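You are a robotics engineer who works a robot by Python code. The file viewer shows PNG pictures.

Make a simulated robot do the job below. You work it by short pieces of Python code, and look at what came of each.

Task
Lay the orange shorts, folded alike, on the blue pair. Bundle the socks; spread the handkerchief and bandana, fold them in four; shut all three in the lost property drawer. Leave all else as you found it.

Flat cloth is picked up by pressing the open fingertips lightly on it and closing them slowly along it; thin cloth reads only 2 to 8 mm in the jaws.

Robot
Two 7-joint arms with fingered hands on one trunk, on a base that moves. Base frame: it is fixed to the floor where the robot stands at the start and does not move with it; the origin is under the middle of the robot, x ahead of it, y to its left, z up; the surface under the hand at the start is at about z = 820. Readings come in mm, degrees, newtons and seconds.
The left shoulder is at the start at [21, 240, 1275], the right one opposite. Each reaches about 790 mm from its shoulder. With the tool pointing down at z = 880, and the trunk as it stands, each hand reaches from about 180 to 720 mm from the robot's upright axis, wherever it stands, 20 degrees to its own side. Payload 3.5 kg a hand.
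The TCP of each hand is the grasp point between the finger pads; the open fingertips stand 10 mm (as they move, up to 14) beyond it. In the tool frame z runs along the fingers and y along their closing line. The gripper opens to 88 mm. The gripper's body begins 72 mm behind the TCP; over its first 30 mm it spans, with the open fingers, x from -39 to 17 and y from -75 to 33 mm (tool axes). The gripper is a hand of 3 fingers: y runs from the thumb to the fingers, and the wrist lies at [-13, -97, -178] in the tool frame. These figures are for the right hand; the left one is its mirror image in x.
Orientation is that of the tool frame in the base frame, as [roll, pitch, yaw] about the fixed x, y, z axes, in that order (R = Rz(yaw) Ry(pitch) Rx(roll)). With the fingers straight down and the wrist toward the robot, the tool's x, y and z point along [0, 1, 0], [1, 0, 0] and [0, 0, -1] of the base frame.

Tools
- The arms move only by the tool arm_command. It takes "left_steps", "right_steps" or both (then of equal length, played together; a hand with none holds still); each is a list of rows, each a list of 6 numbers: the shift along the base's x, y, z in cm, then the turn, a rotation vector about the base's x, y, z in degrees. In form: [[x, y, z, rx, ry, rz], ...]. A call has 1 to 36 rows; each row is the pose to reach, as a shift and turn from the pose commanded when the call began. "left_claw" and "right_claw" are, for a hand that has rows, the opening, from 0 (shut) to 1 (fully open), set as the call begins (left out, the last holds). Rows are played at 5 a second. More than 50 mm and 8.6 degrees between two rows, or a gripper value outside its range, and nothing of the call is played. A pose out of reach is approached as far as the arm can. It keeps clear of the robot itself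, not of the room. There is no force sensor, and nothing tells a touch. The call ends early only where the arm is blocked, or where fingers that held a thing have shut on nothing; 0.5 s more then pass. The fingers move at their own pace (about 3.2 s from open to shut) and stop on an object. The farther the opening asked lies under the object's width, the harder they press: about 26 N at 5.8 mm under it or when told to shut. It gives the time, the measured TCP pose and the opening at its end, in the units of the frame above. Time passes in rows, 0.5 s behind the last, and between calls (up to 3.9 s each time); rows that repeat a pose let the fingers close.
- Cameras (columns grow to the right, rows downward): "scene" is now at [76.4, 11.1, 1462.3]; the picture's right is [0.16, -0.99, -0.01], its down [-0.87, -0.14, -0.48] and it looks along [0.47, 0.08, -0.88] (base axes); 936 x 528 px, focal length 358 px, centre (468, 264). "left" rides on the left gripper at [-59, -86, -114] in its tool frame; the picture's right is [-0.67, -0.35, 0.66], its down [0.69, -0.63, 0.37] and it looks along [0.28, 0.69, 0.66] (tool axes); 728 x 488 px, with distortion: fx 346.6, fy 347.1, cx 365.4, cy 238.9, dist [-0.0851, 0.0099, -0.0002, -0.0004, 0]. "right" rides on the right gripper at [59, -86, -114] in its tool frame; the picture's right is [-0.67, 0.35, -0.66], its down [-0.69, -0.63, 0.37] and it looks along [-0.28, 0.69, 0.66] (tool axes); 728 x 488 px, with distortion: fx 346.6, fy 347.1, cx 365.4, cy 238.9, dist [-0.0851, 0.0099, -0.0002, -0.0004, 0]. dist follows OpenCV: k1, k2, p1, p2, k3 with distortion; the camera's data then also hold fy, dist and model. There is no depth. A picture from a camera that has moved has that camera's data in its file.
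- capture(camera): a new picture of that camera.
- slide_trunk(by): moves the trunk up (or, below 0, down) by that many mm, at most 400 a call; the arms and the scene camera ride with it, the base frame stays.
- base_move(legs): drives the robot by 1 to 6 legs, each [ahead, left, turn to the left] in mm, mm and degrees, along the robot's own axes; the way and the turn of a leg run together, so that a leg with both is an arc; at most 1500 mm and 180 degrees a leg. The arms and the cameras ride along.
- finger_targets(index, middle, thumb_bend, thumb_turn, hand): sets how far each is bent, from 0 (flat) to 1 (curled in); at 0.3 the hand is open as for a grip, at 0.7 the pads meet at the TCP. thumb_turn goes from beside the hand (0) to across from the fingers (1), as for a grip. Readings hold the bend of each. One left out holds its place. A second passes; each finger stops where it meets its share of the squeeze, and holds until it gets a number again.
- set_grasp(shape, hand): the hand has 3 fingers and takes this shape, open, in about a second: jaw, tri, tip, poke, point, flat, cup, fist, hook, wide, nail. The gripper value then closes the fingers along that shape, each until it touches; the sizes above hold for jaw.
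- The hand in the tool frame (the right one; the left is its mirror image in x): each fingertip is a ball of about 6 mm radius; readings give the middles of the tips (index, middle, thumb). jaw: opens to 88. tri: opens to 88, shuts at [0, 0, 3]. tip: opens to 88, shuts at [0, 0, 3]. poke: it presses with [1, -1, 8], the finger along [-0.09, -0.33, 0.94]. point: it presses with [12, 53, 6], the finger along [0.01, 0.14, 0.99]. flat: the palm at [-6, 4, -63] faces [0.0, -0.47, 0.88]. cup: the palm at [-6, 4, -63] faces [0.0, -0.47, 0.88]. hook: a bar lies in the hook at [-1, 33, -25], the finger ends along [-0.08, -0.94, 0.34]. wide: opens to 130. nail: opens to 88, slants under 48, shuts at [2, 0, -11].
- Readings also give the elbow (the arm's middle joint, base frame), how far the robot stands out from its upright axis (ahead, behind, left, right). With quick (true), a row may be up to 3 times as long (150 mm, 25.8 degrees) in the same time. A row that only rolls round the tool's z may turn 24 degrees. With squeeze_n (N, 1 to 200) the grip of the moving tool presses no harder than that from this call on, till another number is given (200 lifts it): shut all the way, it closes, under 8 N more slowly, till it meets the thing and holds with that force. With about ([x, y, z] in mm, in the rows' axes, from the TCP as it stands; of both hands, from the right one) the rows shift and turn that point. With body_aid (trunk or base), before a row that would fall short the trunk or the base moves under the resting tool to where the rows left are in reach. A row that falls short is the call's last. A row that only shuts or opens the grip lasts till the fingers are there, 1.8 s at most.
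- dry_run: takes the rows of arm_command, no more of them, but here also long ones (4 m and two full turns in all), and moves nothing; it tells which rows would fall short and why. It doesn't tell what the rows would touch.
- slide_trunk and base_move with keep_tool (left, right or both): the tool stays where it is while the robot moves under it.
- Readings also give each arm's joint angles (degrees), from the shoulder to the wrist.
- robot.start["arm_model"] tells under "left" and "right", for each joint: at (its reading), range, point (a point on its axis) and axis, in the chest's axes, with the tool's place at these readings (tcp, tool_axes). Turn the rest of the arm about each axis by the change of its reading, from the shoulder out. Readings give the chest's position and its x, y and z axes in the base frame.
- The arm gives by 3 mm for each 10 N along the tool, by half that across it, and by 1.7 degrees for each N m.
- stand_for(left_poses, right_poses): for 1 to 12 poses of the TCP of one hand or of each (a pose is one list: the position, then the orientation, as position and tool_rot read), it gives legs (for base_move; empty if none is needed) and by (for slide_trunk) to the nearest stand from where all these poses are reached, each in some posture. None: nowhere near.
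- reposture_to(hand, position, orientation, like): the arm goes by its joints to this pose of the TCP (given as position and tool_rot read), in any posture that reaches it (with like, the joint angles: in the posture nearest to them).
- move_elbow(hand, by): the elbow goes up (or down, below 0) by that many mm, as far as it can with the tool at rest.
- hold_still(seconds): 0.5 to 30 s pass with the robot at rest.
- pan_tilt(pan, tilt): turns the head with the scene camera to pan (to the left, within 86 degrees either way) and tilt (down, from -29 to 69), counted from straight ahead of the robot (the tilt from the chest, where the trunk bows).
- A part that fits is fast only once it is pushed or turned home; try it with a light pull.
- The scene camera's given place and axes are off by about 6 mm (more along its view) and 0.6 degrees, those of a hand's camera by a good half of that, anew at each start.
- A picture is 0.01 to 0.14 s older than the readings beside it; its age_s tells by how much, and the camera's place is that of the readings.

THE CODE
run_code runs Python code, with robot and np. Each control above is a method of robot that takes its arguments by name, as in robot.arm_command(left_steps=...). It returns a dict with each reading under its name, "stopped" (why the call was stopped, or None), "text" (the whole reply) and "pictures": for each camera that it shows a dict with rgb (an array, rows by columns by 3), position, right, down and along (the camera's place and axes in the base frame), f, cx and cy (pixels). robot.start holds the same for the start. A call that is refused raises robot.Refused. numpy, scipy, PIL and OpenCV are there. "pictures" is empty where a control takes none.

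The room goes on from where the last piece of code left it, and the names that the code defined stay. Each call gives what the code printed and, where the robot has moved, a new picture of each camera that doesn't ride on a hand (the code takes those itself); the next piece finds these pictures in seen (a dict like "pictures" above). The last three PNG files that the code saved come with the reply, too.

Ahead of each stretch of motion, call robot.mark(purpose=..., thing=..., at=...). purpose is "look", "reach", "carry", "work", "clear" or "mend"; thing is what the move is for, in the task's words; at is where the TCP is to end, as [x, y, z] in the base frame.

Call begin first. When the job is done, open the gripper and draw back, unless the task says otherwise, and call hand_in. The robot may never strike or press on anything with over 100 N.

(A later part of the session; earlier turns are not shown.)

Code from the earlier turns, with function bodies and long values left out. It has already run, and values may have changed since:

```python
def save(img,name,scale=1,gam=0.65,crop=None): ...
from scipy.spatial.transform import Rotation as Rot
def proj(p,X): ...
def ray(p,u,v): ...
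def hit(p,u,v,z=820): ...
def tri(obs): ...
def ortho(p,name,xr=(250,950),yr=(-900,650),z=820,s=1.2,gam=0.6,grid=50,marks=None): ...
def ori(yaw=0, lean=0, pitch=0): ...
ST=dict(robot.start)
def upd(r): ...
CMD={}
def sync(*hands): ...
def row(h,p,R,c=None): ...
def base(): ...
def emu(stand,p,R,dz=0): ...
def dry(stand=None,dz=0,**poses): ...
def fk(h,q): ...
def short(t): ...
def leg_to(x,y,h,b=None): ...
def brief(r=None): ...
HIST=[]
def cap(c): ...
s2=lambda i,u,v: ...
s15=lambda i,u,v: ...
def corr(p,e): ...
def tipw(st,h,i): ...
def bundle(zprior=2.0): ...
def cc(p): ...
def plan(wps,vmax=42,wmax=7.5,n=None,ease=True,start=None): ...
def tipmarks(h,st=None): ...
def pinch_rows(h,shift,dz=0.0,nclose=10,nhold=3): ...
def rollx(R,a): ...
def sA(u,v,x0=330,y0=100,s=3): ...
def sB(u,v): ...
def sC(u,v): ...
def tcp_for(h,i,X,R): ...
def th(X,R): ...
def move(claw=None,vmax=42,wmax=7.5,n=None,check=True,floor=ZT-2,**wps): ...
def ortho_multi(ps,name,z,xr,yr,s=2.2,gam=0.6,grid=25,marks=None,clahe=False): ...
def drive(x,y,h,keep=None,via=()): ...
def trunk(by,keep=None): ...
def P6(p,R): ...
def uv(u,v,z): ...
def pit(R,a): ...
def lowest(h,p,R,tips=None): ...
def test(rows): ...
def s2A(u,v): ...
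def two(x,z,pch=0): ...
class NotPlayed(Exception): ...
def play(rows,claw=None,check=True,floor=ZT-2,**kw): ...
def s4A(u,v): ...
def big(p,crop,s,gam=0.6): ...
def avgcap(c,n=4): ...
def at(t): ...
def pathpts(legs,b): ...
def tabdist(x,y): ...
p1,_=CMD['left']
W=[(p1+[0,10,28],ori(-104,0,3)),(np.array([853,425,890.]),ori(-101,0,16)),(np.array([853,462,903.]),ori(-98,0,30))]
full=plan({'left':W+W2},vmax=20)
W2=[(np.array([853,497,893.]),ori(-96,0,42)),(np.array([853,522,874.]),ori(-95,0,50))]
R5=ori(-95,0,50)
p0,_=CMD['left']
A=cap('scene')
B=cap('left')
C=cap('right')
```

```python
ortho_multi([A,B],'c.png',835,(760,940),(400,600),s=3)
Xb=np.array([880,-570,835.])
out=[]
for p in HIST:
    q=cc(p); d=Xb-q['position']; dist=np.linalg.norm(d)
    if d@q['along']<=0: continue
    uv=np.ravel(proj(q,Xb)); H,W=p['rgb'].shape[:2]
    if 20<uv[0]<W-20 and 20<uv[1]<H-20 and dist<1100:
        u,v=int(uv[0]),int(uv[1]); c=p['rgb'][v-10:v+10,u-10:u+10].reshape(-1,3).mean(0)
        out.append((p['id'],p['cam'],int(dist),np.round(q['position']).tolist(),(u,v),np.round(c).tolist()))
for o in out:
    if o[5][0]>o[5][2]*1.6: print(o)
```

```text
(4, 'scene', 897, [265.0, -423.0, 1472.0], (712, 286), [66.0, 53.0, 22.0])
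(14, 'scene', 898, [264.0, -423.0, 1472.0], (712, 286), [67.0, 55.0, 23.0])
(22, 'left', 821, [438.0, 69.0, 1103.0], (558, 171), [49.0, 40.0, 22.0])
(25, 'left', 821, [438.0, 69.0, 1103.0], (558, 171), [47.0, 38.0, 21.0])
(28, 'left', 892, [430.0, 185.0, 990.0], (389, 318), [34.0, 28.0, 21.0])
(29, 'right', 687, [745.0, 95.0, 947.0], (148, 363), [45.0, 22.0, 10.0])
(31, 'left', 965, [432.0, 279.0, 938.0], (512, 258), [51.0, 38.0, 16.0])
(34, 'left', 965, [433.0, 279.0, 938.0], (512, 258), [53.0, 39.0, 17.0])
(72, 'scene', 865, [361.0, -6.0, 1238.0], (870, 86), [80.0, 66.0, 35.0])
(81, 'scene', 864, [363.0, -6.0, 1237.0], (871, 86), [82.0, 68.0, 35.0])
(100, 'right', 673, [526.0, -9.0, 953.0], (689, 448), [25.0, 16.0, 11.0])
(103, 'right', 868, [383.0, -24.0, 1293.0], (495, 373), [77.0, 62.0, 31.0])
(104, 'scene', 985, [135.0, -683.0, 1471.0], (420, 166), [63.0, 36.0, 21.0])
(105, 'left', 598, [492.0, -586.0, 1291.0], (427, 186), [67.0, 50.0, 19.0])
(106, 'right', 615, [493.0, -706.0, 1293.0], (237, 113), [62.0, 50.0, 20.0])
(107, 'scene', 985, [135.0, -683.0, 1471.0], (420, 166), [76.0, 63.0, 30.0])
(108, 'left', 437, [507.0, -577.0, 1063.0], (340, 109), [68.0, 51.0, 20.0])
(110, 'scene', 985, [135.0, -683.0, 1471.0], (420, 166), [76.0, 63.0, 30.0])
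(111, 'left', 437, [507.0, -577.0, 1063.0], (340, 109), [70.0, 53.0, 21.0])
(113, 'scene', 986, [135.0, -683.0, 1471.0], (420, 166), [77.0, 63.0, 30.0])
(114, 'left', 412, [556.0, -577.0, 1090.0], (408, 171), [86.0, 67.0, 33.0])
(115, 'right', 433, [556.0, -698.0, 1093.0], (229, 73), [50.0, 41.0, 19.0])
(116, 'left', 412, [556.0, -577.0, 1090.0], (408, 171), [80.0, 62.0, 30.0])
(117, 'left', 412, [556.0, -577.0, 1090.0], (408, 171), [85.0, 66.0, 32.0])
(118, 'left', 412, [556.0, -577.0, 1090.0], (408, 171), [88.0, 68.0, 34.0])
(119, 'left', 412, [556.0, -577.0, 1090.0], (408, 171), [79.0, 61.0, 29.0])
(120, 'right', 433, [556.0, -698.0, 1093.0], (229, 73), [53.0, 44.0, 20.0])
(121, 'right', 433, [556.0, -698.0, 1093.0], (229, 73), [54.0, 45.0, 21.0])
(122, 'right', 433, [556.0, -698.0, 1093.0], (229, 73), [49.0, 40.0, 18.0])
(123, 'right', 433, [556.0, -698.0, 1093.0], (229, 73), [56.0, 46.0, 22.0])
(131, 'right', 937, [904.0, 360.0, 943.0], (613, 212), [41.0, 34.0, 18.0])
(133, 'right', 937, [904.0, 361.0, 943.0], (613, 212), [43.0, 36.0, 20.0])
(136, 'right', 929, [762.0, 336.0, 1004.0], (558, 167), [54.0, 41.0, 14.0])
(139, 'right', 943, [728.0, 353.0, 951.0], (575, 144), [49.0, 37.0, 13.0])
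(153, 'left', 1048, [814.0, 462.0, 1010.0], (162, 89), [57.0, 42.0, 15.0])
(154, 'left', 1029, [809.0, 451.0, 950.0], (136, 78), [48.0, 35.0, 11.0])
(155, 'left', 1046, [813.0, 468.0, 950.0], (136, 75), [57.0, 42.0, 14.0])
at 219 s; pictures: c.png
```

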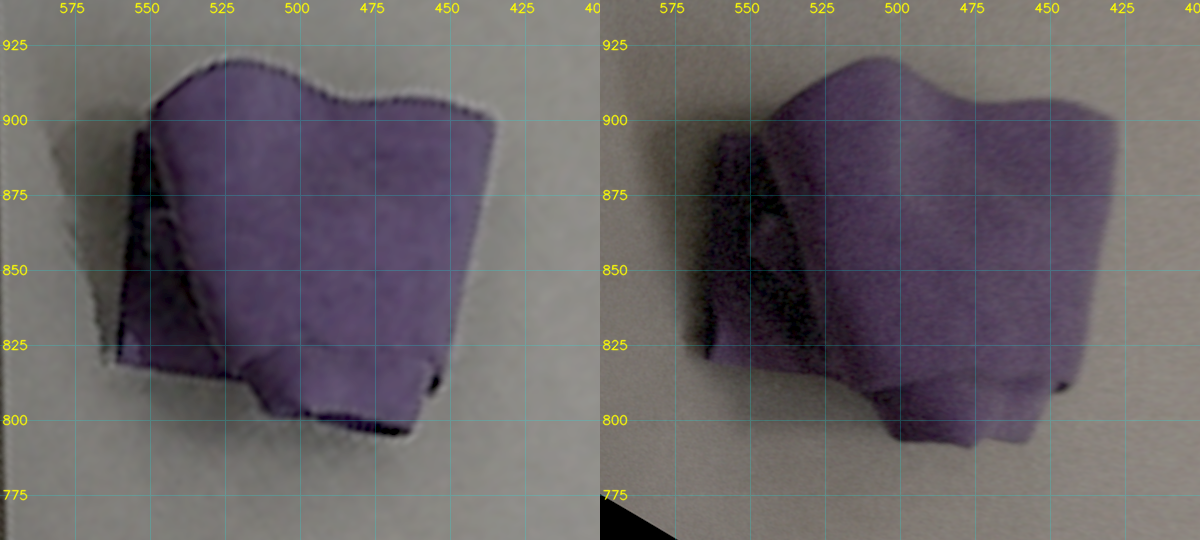

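```python
def avgp(ids):
    p=dict(HIST[ids[0]]); p['rgb']=np.mean([HIST[i]['rgb'].astype(float) for i in ids],0); return p
PL=avgp([114,116,117,118,119]); PR=avgp([115,120,121,122,123]); PS=avgp([107,110,113])
save(PL['rgb'],'a.png',4.5,gam=0.55,crop=(260,40,570,310))
q=dict(PL); q['rgb']=PL['rgb'].astype(np.uint8); q2=dict(PS); q2['rgb']=PS['rgb'].astype(np.uint8)
ortho_multi([q,q2],'c.png',826,(660,1100),(-780,-380),s=2.3,gam=0.55)
```

```text
at 219 s; pictures: a.png, c.png
```

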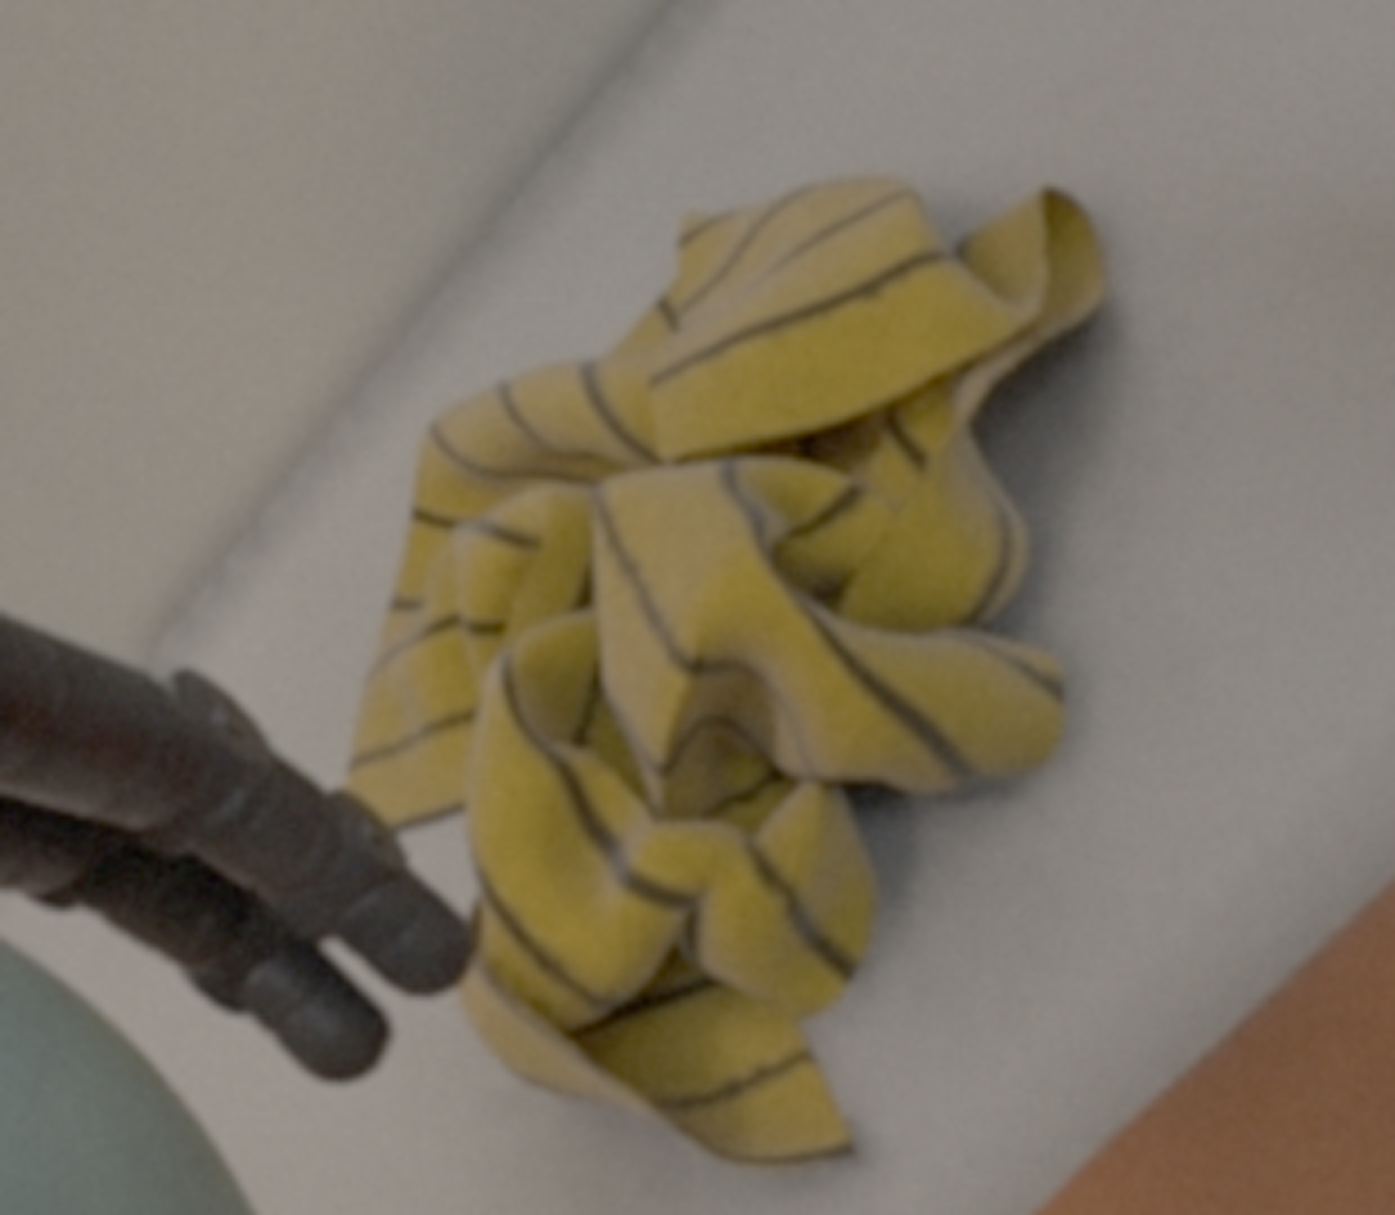

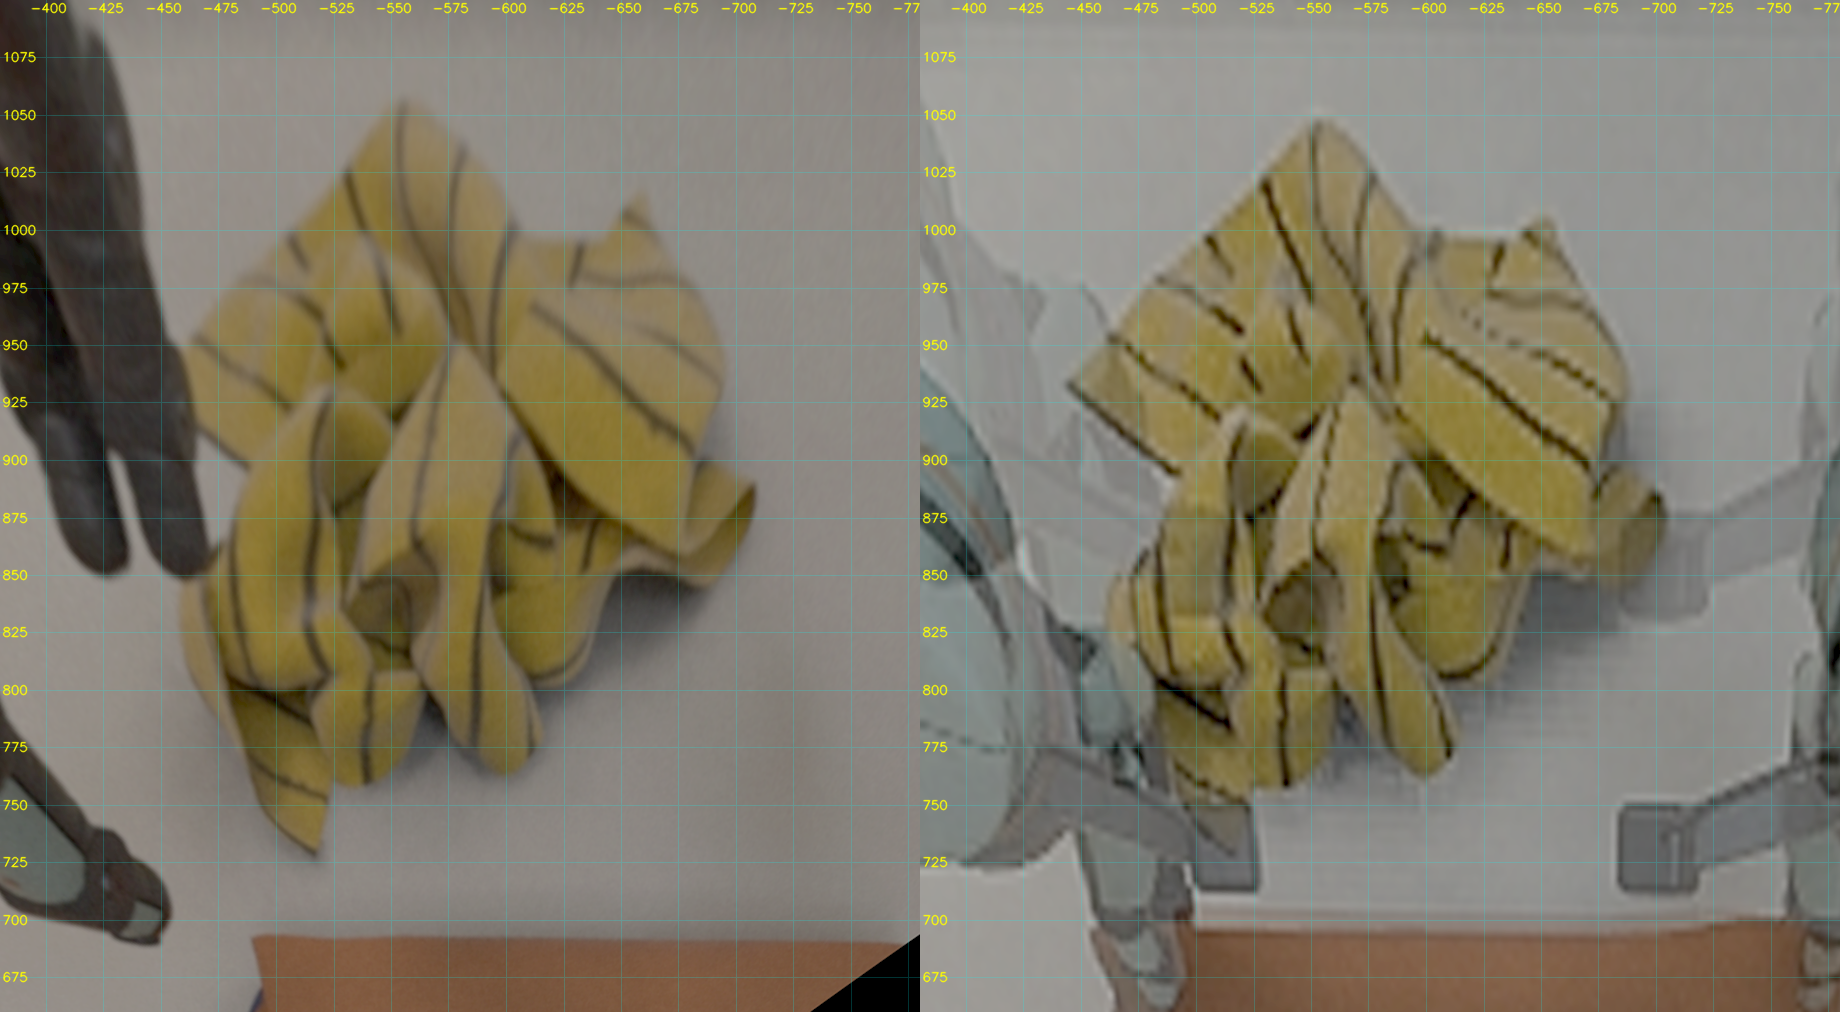

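```python
print([k for k in ST.keys()])
seen_c=set()
for p in HIST:
    s=p['st']; key=(round(s['chest_position'][2]/20) if 'chest_position' in s else None)
    if key not in seen_c:
        seen_c.add(key); print(p['id'],{k:v for k,v in s.items() if 'chest' in k or 'base' in k or 'trunk' in k})
print('can',hit(cc(A),842,168,0),'cabinet',hit(cc(A),896,190,0))
print(robot.start['arm_model']['left'])
```

```text
['stopped', 'text', 'time_s', 'left_position', 'left_tool_rot', 'left_opening', 'left_shape', 'left_bend', 'left_fingertips', 'left_joint angles', 'left_elbow', 'right_position', 'right_tool_rot', 'right_opening', 'right_shape', 'right_bend', 'right_fingertips', 'right_joint angles', 'right_elbow', 'trunk travel left (down, up)', 'robot x, y, heading', 'stands out', 'chest position', 'chest axes', 'head pan, tilt', 'pictures', 'arm_model', 'taken', 'stopped in leg 1', "left joints allow a turn about the tool's z of", "right joints allow a turn about the tool's z of", 'stopped in row 3 (right hand)']
0 {'trunk travel left (down, up)': [-350.0, 105.0], 'chest position': [-19.0, -0.4, 1274.9], 'chest axes': [[0.9995, 0.0, -0.0321], [0.0, 1.0, 0.0003], [0.0321, -0.0003, 0.9995]]}
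can [ -275.45292624 -1956.29484298     0.        ] cabinet [ -548.63407321 -1914.36924378     0.        ]
{'at': [4.97, -8.49, -12.35, 132.11, 27.9, -123.57, 47.32], 'range': [[-66.0, 170.0], [-23.0, 147.0], [-147.0, 147.0], [2.0, 144.0], [-164.0, 164.0], [-164.0, 164.0], [-172.0, 172.0]], 'point': [[38.2, 173.4, 1.1], [40.0, 240.8, 1.2], [47.1, 227.3, -87.9], [91.8, 189.1, -292.4], [172.8, 174.4, -243.1], [301.6, 159.7, -98.3], [336.1, 159.9, -141.1]], 'axis': [[0.0004, -0.9554, -0.2952], [0.9961, -0.0256, 0.0842], [-0.0795, 0.149, 0.9856], [-0.2499, -0.9602, 0.125], [-0.6626, 0.0755, -0.7452], [-0.8087, -0.588, -0.0117], [-0.6277, -0.0028, 0.7785]], 'slides': [False, False, False, False, False, False, False], 'tcp': [404.2, 147.6, -272.8], 'tool_axes': [[-0.0013, 1.0, 0.0025], [0.9995, 0.0012, 0.0328], [0.0328, 0.0025, -0.9995]]}
at 219 s; pictures: none, as the robot has not moved
```

```python
def chest_rel(s):
    b=s['robot x, y, heading']; Rz=Rot.from_euler('z',b[2],degrees=True)
    p=Rz.inv().apply(np.array(s['chest position'])-[b[0],b[1],0]); M=Rz.inv().as_matrix()@np.array(s['chest axes']).T
    return p,np.degrees(np.arcsin(-M[2,0]))
sc={}
for p in HIST:
    c,pt=chest_rel(p['st']); sc[round(c[2]/10)]=(np.round(c,1),round(pt,1),p['id'])
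print(sc)
def chest_at(stand,tr):
    z=np.interp(tr,[-200,0],[1067,1275]); x=np.interp(tr,[-200,0],[CX200,-19]); pt=np.interp(tr,[-200,0],[14,1.8])
    Rz=Rot.from_euler('z',stand[2],degrees=True)
    return Rz.apply([x,0,z])+[stand[0],stand[1],0], Rz*Rot.from_euler('y',pt,degrees=True)
CX200=min(sc.items())[1][0][0]
def emu2(stand,tr,p,R):
    c1,R1=chest_at(stand,tr); c0=np.array(ST['chest position']); R0_=Rot.from_matrix(np.array(ST['chest axes']).T)
    T=R0_*R1.inv(); return T.apply(np.array(p,float)-c1)+c0, T*R
def dry2(stand,tr,**poses):
    kw={h+'_steps':[row(h,*emu2(stand,tr,p,R)) for p,R in pl] for h,pl in poses.items()}
    t=robot.dry_run(**kw)['text']
    return ' | '.join(l.split('; with body')[0] for l in t.split('\n') if 'fingertips' not in l)
def shoulder(stand,tr,h):
    c,R=chest_at(stand,tr); return c+R.apply([40,240 if h=='left' else -240,1])
def wrist(h,p,R): return np.array(p,float)+R.apply([13 if h=='left' else -13,-97,-178])
pc1=np.array([934,-474,831.]); pc2=np.array([754,-508,831.])
for tr in (-200,-150):
  for stand in [(175,-420,-25),(175,-450,-30),(175,-480,-20),(175,-400,-35),(180,-520,-15)]:
    for psl,ln in ((-60,0),(-60,-12),(-75,-15)):
        R1=ori(psl,ln); R2=ori(15)
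        print(tr,stand,psl,ln,int(np.linalg.norm(wrist('left',pc1,R1)-shoulder(stand,tr,'left'))),int(np.linalg.norm(wrist('right',pc2,R2)-shoulder(stand,tr,'right'))))
print(robot.stand_for(left_poses=[P6(pc1,ori(-60,-10))],right_poses=[P6(pc2,ori(15))]))
```

```text
{127: (array([ -19.9,   -1.8, 1273.7]), np.float64(1.8), 165), 128: (array([ -19.8,   -1.7, 1275.2]), np.float64(1.8), 162), 107: (array([  47.6,   -1.2, 1066. ]), np.float64(14.2), 100)}
-200 (175, -420, -25) -60 0 562 529
-200 (175, -420, -25) -60 -12 537 529
-200 (175, -420, -25) -75 -15 545 529
-200 (175, -450, -30) -60 0 538 558
-200 (175, -450, -30) -60 -12 510 558
-200 (175, -450, -30) -75 -15 519 558
-200 (175, -480, -20) -60 0 569 527
-200 (175, -480, -20) -60 -12 541 527
-200 (175, -480, -20) -75 -15 550 527
-200 (175, -400, -35) -60 0 531 566
-200 (175, -400, -35) -60 -12 505 566
-200 (175, -400, -35) -75 -15 513 566
-200 (180, -520, -15) -60 0 577 517
-200 (180, -520, -15) -60 -12 548 517
-200 (180, -520, -15) -75 -15 558 517
-150 (175, -420, -25) -60 0 585 549
-150 (175, -420, -25) -60 -12 560 549
-150 (175, -420, -25) -75 -15 568 549
-150 (175, -450, -30) -60 0 560 576
-150 (175, -450, -30) -60 -12 533 576
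-150 (175, -450, -30) -75 -15 542 576
-150 (175, -480, -20) -60 0 592 546
-150 (175, -480, -20) -60 -12 564 546
-150 (175, -480, -20) -75 -15 574 546
-150 (175, -400, -35) -60 0 554 585
-150 (175, -400, -35) -60 -12 529 585
-150 (175, -400, -35) -75 -15 537 585
-150 (180, -520, -15) -60 0 600 537
-150 (180, -520, -15) -60 -12 572 537
-150 (180, -520, -15) -75 -15 582 537
{'stopped': None, 'text': 'legs: [[825.0, -975.0, 0.0], [0.0, 0.0, 30.0]]\nby: -200.0', 'legs': [[825.0, -975.0, 0.0], [0.0, 0.0, 30.0]], 'by': -200.0, 'pictures': {}}
at 219 s; pictures: scene
```

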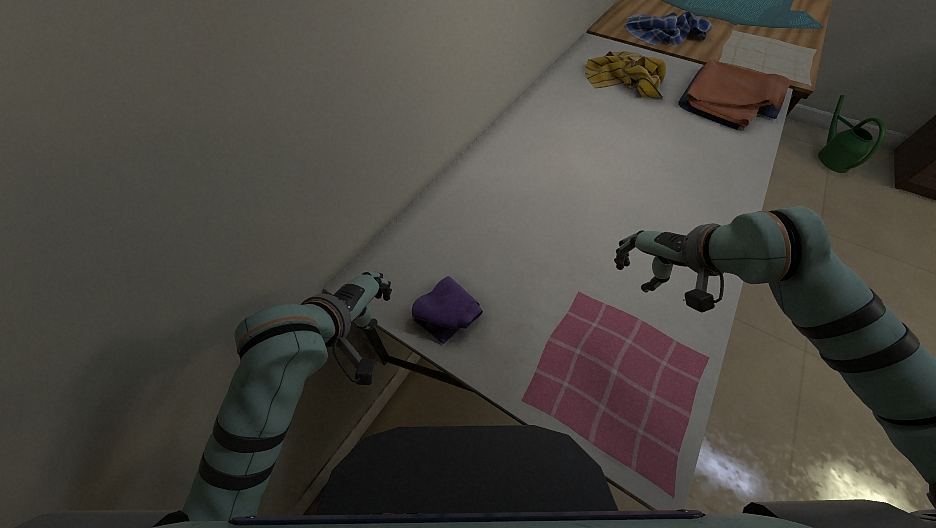

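```python
print(ST['stands out'])
via=[(385,852,-50),(140,750,-38),(95,280,-30),(100,-200,-27)]
legs=[];b=base()
for v in via+[(135,-415,-27)]: legs.append(leg_to(*v,b=b)); b=v
pp=pathpts(legs,base())
print(np.round(legs),min(np.hypot(pp[:,0]-366,pp[:,1]-590)),min(np.hypot(pp[:,0]-335,pp[:,1]-310)))
robot.mark(purpose='reach',thing='bandana corners',at=[934,-474,831])
drive(135,-415,-27,via=via)
A=cap('scene');B=cap('left');C=cap('right')
save(A['rgb'],'a.png',1.6)
save(np.hstack([B['rgb'],C['rgb']]),'b.png',1.3)
```

```text
[440.0, 250.0, 360.0, 560.0]
[[-159. -141.    5.]
 [-106. -244.   12.]
 [ 226. -415.    8.]
 [ 233. -419.    3.]
 [ 129. -176.    0.]] 241.43262793031786 238.96778911082913
t 229.3 stopped: None base [113.7, -417.7, -28.0] chest [95.9, -411.4, 1273.8] pitch 1.9 travel [-349.0, 106.0]
  left [481.3, -460.3, 964.2] [168.0, -0.1, 44.6] err [0. 0. 0.] open 31.9 tips [[-5.0, 21.7, 3.4], [9.2, 21.3, 3.0], [0.0, -24.0, 3.4]] elbow [251.0, -152.0, 978.0]
  right [326.2, -840.8, 988.2] [179.9, -0.1, 92.0] err [0. 0. 0.] open 35.8 tips [[5.6, 23.6, 2.7], [-9.0, 24.1, 4.0], [0.0, -24.5, 2.6]] elbow [-48.0, -874.0, 1094.0]
at 229 s; pictures: scene, a.png, b.png
```

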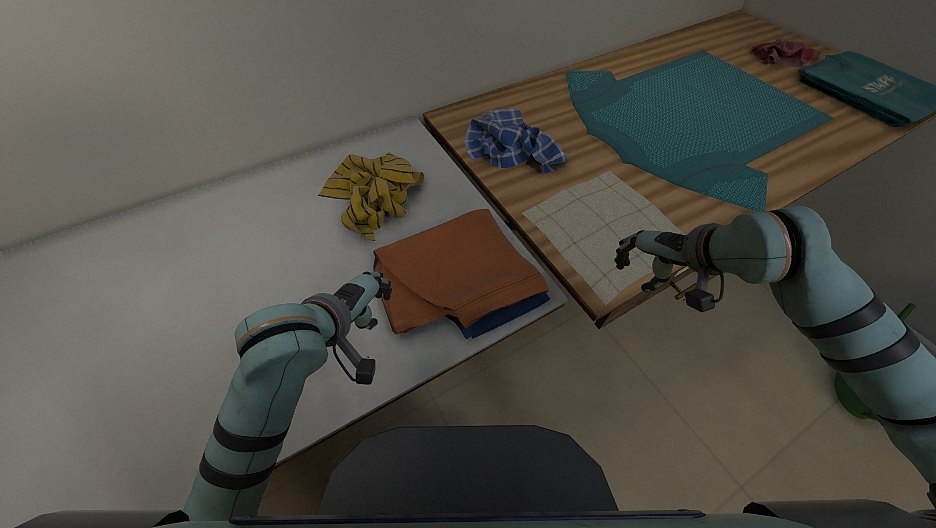

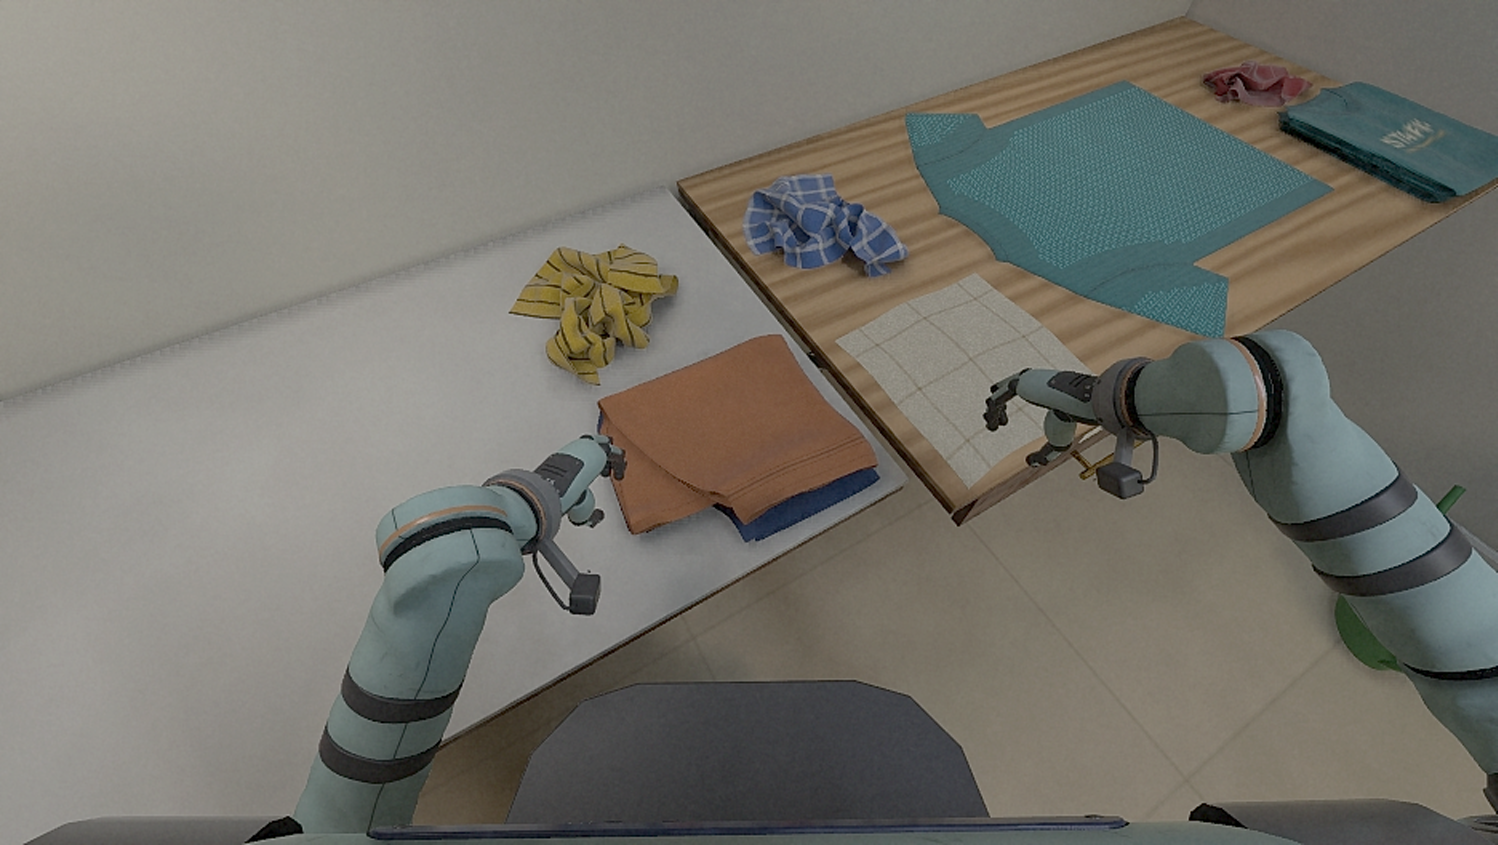

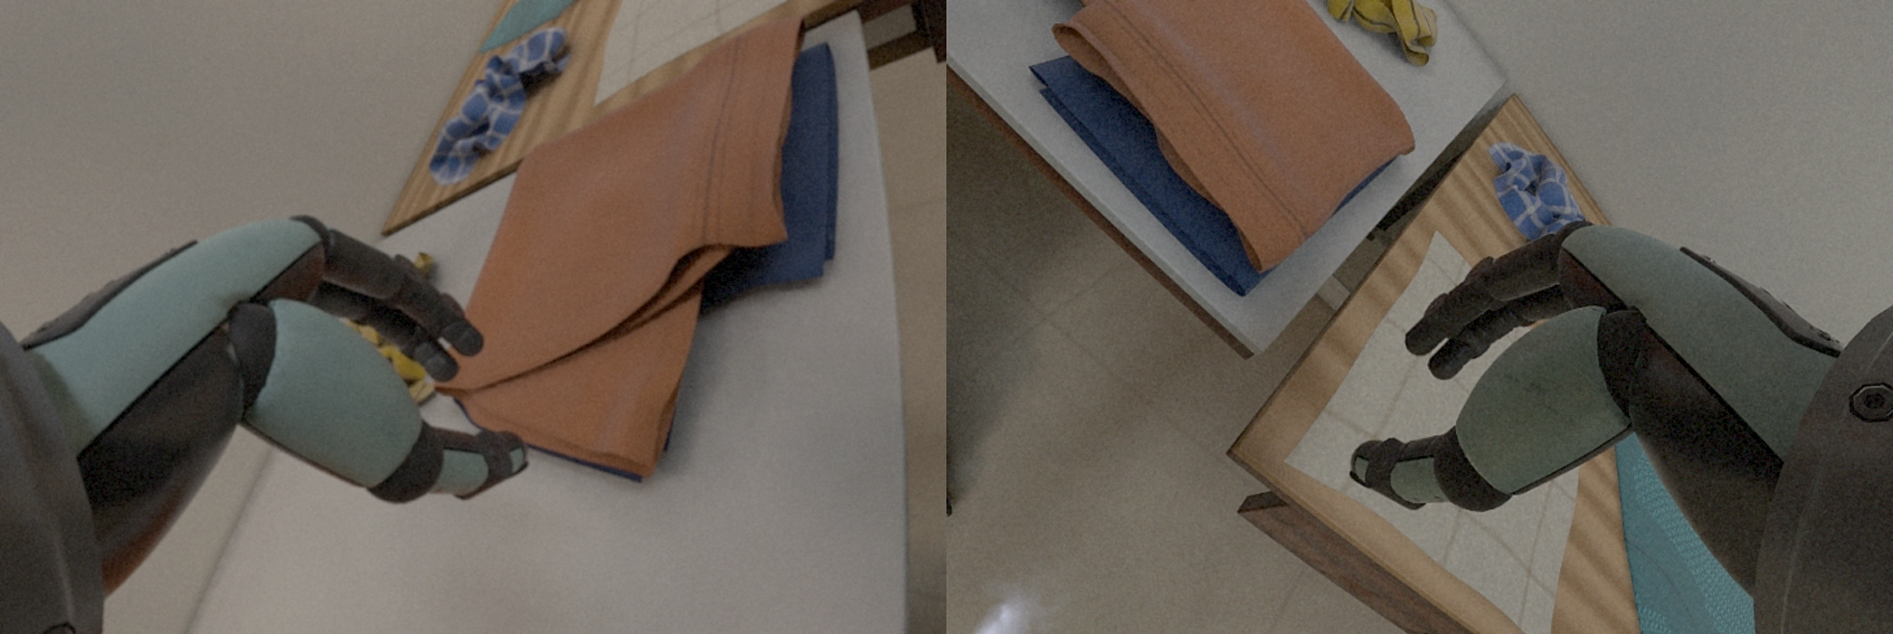

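```python
drive(172,-435,-27)
R1=ori(-75,-8); R2=ori(15)
rows=plan({'left':[(np.array([700,-430,1080.]),ori(-58,-4,5)),(np.array([880,-452,1120.]),R1)],
           'right':[(np.array([550,-690,1090.]),ori(8)),(np.array([708,-525,1130.]),R2)]},vmax=45)
print(len(rows['left']),dry(**rows))
play(rows,claw={'left':0.42,'right':0.38})
A=cap('scene');B=cap('left');C=cap('right')
save(np.hstack([B['rgb'],C['rgb']]),'b.png',1.3)
```

```text
t 230.9 stopped: None base [172.6, -438.4, -27.1] chest [158.4, -429.7, 1273.8] pitch 2.0 travel [-349.0, 106.0]
  left [543.7, -471.6, 963.2] [168.1, 0.0, 45.6] err [0. 0. 0.] open 31.9 tips [[-5.0, 21.7, 3.4], [9.2, 21.3, 3.0], [0.0, -24.0, 3.4]] elbow [306.0, -167.0, 978.0]
  right [395.5, -854.9, 987.8] [-179.9, -0.1, 93.0] err [0. 0. 0.] open 35.8 tips [[5.6, 23.6, 2.7], [-9.0, 24.1, 4.0], [0.0, -24.5, 2.6]] elbow [20.0, -895.0, 1094.0]
12 right hand would fall short: row 5, 6, 7, 8, 9, 10, 11, 12 (row 5: joint 5, 7 at its end (1 is at the shoulder); short by 37.0 mm and 0.0 degrees; another posture of the arm reaches the last pose
NOT PLAYED: right hand would fall short: row 5, 6, 7, 8, 9, 10, 11, 12 (row 5: joint 5, 7 at its end (1 is at the shoulder); short by 37.0 mm and 0.0 degrees; another posture of the arm reaches the last pose; with body_aid the robot looks for a place from which the rows are in reach)
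left fingertips at the last pose, as now bent (base frame): [[879.0, -474.0, 1117.0], [892.0, -469.0, 1119.0], [872.0, -429.0, 1117.0]]
right fingertips at the last pose, as now bent (base frame): [[728.0, -514.0, 1128.0], [731.0, -527.0, 1127.0], [682.0, -531.0, 1128.0]]
Traceback (most recent call last):
  File "code90", line 6, in <module>
    play(rows,claw={'left':0.42,'right':0.38})
    ~~~~^^^^^^^^^^^^^^^^^^^^^^^^^^^^^^^^^^^^^^
  File "code61", line 6, in play
    if r is None: raise NotPlayed()
                  ^^^^^^^^^^^^^^^^^
NotPlayed
at 231 s; pictures: scene
```

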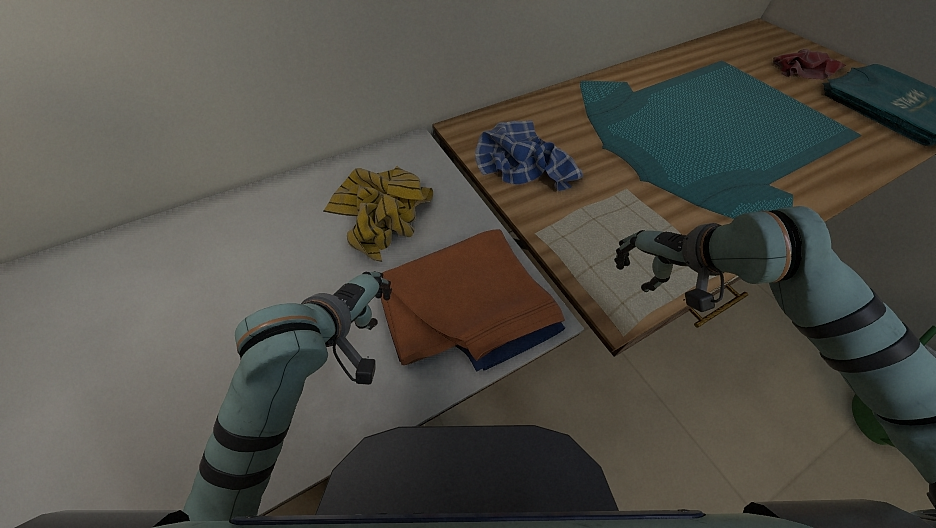

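```python
print(ST['left_joint angles'],ST['right_joint angles'])
AM=robot.start['arm_model']
print(AM['right']['at'],AM['right']['range'])
def fk(h,q,chest=None):
    m=AM[h]; R=Rot.identity(); t=np.zeros(3); pts=[]
    for i in range(7):
        ax=np.array(m['axis'][i]); P=np.array(m['point'][i]); pts.append(R.apply(P)+t)
        Ri=Rot.from_rotvec(ax/np.linalg.norm(ax)*np.radians(q[i]-m['at'][i]))
        t=R.apply(P-Ri.apply(P))+t; R=R*Ri
    p=R.apply(m['tcp'])+t; Rt=R*Rot.from_matrix(np.array(m['tool_axes']).T)
    c,Rc=chest if chest is not None else (np.array(ST['chest position']),Rot.from_matrix(np.array(ST['chest axes']).T))
    return Rc.apply(p)+c,Rc*Rt,Rc.apply(np.array(pts))+c
for h in ('left','right'):
    p,R,pts=fk(h,ST[h+'_joint angles']); print(h,p.round(1),ST[h+'_position'],pts[3].round(),ST[h+'_elbow'])
from scipy.optimize import least_squares
def ik(h,p,R,q0,chest=None,wreg=0.02,elbow=None):
    lo,hi=np.array(AM[h]['range']).T
    def res(q):
        pp,RR,pts=fk(h,q,chest); r=[pp-p,(RR*R.inv()).as_rotvec()*300,(q-q0)*wreg]
        if elbow is not None: r.append([(pts[3][2]-elbow)*0.1])
        return np.concatenate(r)
    s=least_squares(res,np.clip(q0,lo+1,hi-1),bounds=(lo,hi))
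    pp,RR,pts=fk(h,s.x,chest); return s.x,np.linalg.norm(pp-p)+np.degrees((RR*R.inv()).magnitude()),pts[3]
def allik(h,p,R,chest=None,elbow=None,n=14):
    lo,hi=np.array(AM[h]['range']).T; rs=np.random.RandomState(1); out=[]
    for k in range(n):
        q,e,el=ik(h,p,R,lo+(hi-lo)*rs.rand(7),chest,0.001,elbow)
        if e<2 and not any(np.abs(q-o[0]).max()<25 for o in out): out.append((q,el))
    return out
ch=chest_at(tuple(base()),-200)
for q,el in allik('right',pc2,ori(15),ch,elbow=1000,n=20): print('R',q.round(),el.round())
for q,el in allik('left',pc1,ori(-75,-8),ch,elbow=1000,n=20): print('L',q.round(),el.round())
```

```text
[-7.4, 13.4, -21.0, 138.9, 30.4, -91.3, 35.8] [6.8, 53.4, -9.1, 126.1, -151.3, 84.7, 162.7]
[17.37, 5.39, -2.95, 111.32, 36.02, -108.3, 43.85] [[-66.0, 170.0], [-23.0, 147.0], [-147.0, 147.0], [2.0, 144.0], [-164.0, 164.0], [-164.0, 164.0], [-172.0, 172.0]]
left [ 542.9 -470.6  964.9] [543.7, -471.6, 963.2] [ 308. -168.  978.] [306.0, -167.0, 978.0]
right [ 395.  -853.8  990. ] [395.5, -854.9, 987.8] [  22. -897. 1094.] [20.0, -895.0, 1094.0]
R [  92.    5.  -64.   65. -151.   74. -163.] [ 453. -741. 1000.]
R [ 92.   5. -64.  65.  70. -74.  59.] [ 453. -741. 1000.]
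R [ 73. -15. -24.  63. 164.  94. 163.] [ 419. -660.  915.]
L [ 114.   55. -141.   59. -164.  -37.  -72.] [ 671. -277. 1146.]
L [ 70.  56. -42.  60. 107. -70. -21.] [ 664. -216. 1000.]
L [  70.   56.  -42.   60. -111.   70.  120.] [ 664. -216. 1000.]
L [ 92.   4.  91.  61. 113. 107.  51.] [ 617. -447. 1000.]
L [  92.    4.   91.   61.    1. -107.  -61.] [ 617. -447. 1000.]
at 231 s; pictures: none, as the robot has not moved
```

```python
pr=np.array([700,-528,1130.])
qg,e,el=ik('right',pr,R2,np.array([70,25,-40,70,70,-80,50.]),None,0.001,elbow=1200); print(qg.round(),e,el.round())
q0=np.array(ST['right_joint angles'])
for s in np.linspace(0,1,11):
    p,R,pts=fk('right',q0+(qg-q0)*s); print(p.round(),pts[3].round(),pts[5].round())
rows=plan({'left':[(np.array([700,-430,1080.]),ori(-58,-4,5)),(np.array([880,-452,1120.]),R1)]},vmax=45)
play(rows,claw={'left':0.42})
```

```text
[ 76.  -0. -38.  69.  69. -98.  51.] 1.433511849029633e-05 [ 388. -713. 1200.]
[ 395. -854.  990.] [  22. -897. 1094.] [ 299. -872. 1168.]
[ 467. -797. 1031.] [  62. -892. 1079.] [ 335. -872. 1166.]
[ 530. -755. 1100.] [ 105. -886. 1070.] [ 375. -866. 1168.]
[ 582. -737. 1178.] [ 150. -877. 1068.] [ 416. -853. 1175.]
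[ 630. -742. 1242.] [ 195. -864. 1073.] [ 457. -832. 1185.]
[ 680. -755. 1274.] [ 238. -848. 1083.] [ 497. -803. 1201.]
[ 729. -752. 1269.] [ 278. -828. 1100.] [ 532. -767. 1219.]
[ 766. -721. 1236.] [ 315. -804. 1121.] [ 563. -724. 1241.]
[ 775. -661. 1192.] [ 346. -777. 1145.] [ 586. -675. 1264.]
[ 751. -590. 1153.] [ 370. -747. 1172.] [ 602. -621. 1287.]
[ 700. -528. 1130.] [ 388. -713. 1200.] [ 610. -565. 1308.]
t 233.6 stopped: None base [172.2, -438.3, -27.1] chest [156.3, -428.8, 1273.1] pitch 1.9 travel [-349.0, 106.0]
  left [878.1, -450.6, 1121.4] [179.9, -7.8, 15.0] err [-1.9  1.4  1.4] open 36.8 tips [[-5.9, 25.1, 3.1], [9.3, 24.1, 3.0], [-0.1, -25.0, 2.8]] elbow [597.0, -265.0, 1179.0]
  right [392.8, -853.8, 988.9] [-180.0, 0.1, 93.0] err [-2.7  1.1  1.1] open 35.8 tips [[5.6, 23.6, 2.7], [-9.0, 24.1, 4.0], [0.0, -24.5, 2.6]] elbow [18.0, -895.0, 1094.0]
at 234 s; pictures: scene
```

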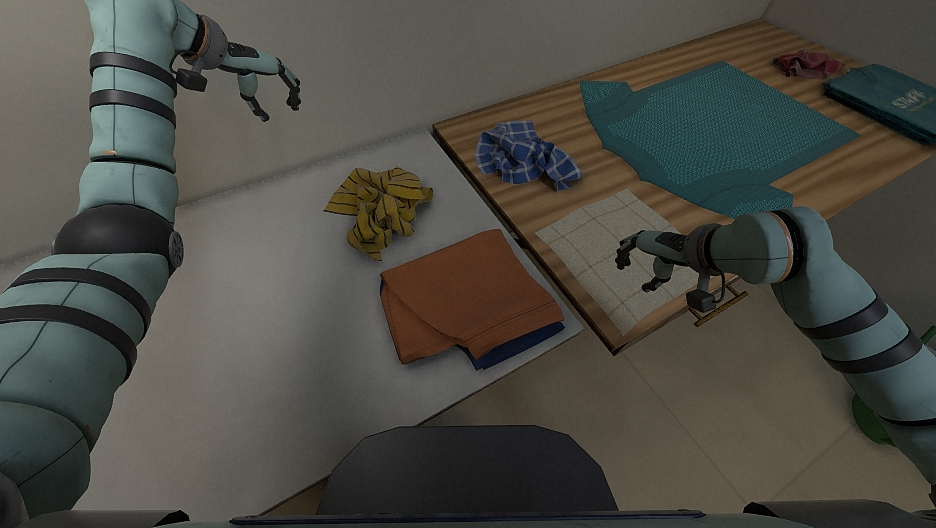

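```python
qg,e,el=ik('right',pr,R2,qg,None,0.001,elbow=1230); print(qg.round(),el.round())
P=P6(pr,R2)
try:
    r=robot.reposture_to(hand='right',position=P[:3],orientation=P[3:],like=[float(x) for x in qg]); upd(r); sync(); brief()
except robot.Refused as e: print('refused',e)
print(ST['right_joint angles'])
A=cap('scene');B=cap('left');C=cap('right')
save(np.hstack([B['rgb'],C['rgb']]),'b.png',1.3)
```

```text
[ 81.   6. -49.  68.  76. -89.  54.] [ 390. -733. 1230.]
t 238.2 stopped: None base [172.2, -438.3, -27.1] chest [158.4, -427.6, 1273.6] pitch 2.0 travel [-349.0, 106.0]
  left [878.8, -450.0, 1120.3] [179.9, -8.1, 14.9] err [0. 0. 0.] open 36.8 tips [[-5.9, 25.1, 3.1], [9.3, 24.1, 3.0], [-0.1, -25.0, 2.8]] elbow [596.0, -264.0, 1177.0]
  right [700.1, -527.7, 1129.4] [-179.8, 0.0, 105.0] err [0. 0. 0.] open 35.8 tips [[5.6, 23.6, 2.7], [-9.0, 24.1, 4.0], [0.0, -24.5, 2.6]] elbow [388.0, -734.0, 1230.0]
[80.9, 5.8, -48.6, 69.2, 76.2, -90.3, 54.5]
at 238 s; pictures: scene, b.png
```

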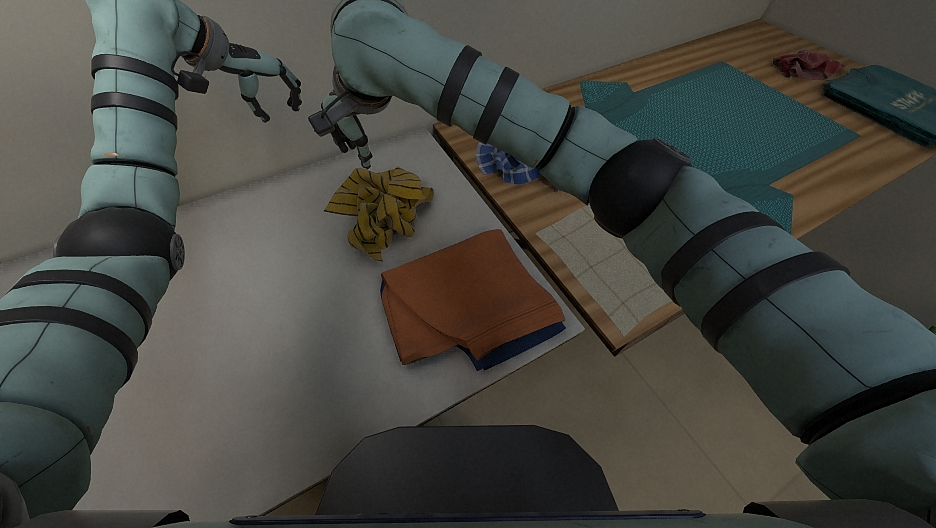

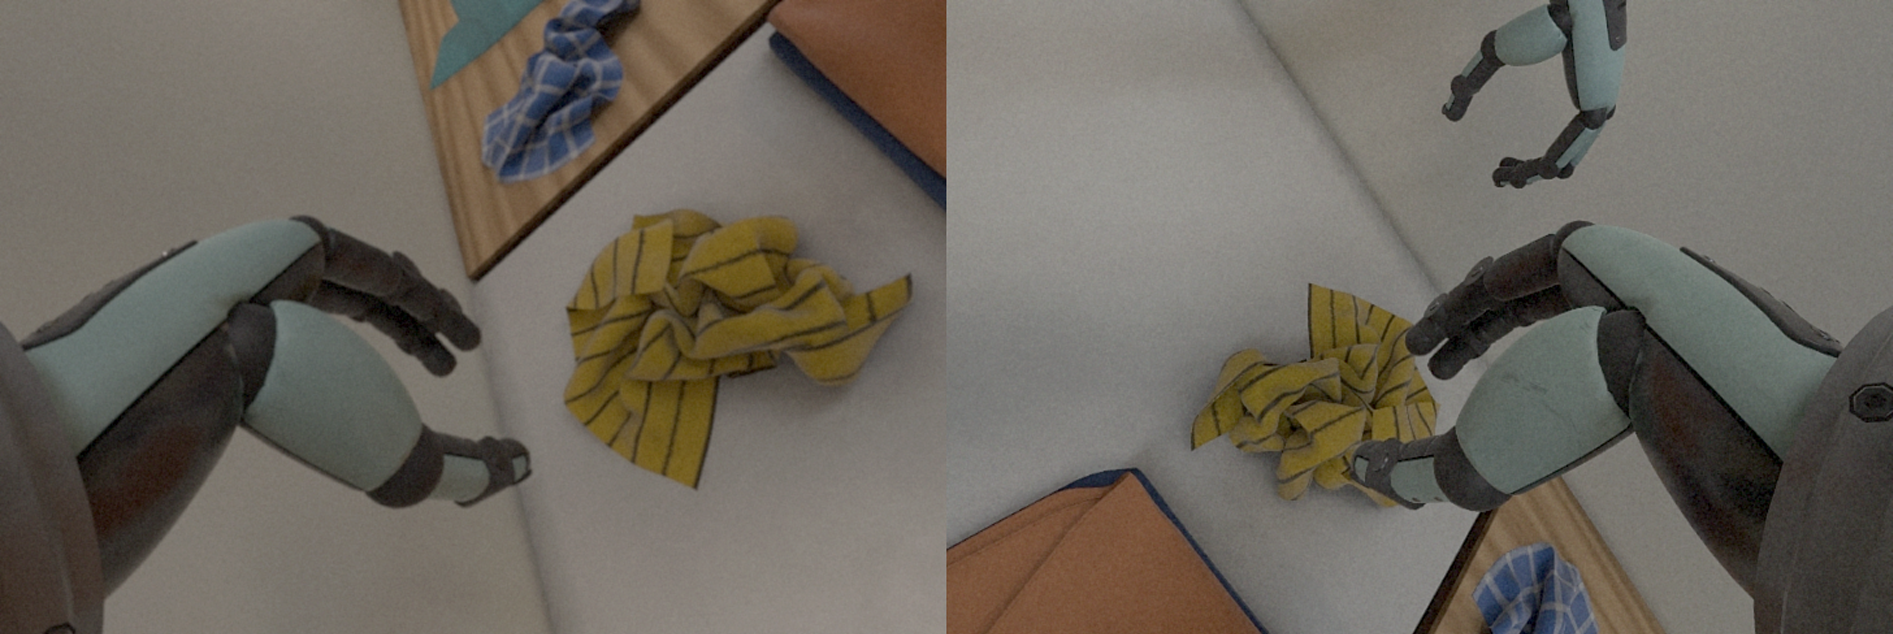

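```python
B0,C0=B,C
trunk(-200)
A=cap('scene');B=cap('left');C=cap('right')
save(np.hstack([B['rgb'],C['rgb']]),'b.png',1.3)
ortho_multi([B0,B,C],'c.png',823,(680,1000),(-620,-400),s=2.9,gam=0.55)
print(ST['left_joint angles'],ST['right_joint angles'])
```

```text
t 241.2 stopped: None base [172.2, -438.3, -27.1] chest [214.9, -456.7, 1065.8] pitch 14.3 travel [-149.0, 306.0]
  left [876.9, -449.7, 922.8] [179.6, -8.0, 15.1] err [0. 0. 0.] open 36.8 tips [[-5.9, 25.1, 3.1], [9.3, 24.1, 3.0], [-0.1, -25.0, 2.8]] elbow [646.0, -188.0, 970.0]
  right [698.5, -527.2, 932.6] [-179.9, 0.1, 105.0] err [0. 0. 0.] open 35.8 tips [[5.6, 23.6, 2.7], [-9.0, 24.1, 4.0], [0.0, -24.5, 2.6]] elbow [443.0, -776.0, 1006.0]
[60.0, 54.9, -10.8, 84.1, 102.8, -100.7, 3.4] [90.8, 11.5, -48.6, 87.2, 79.9, -103.6, 71.7]
at 241 s; pictures: scene, b.png, c.png
```

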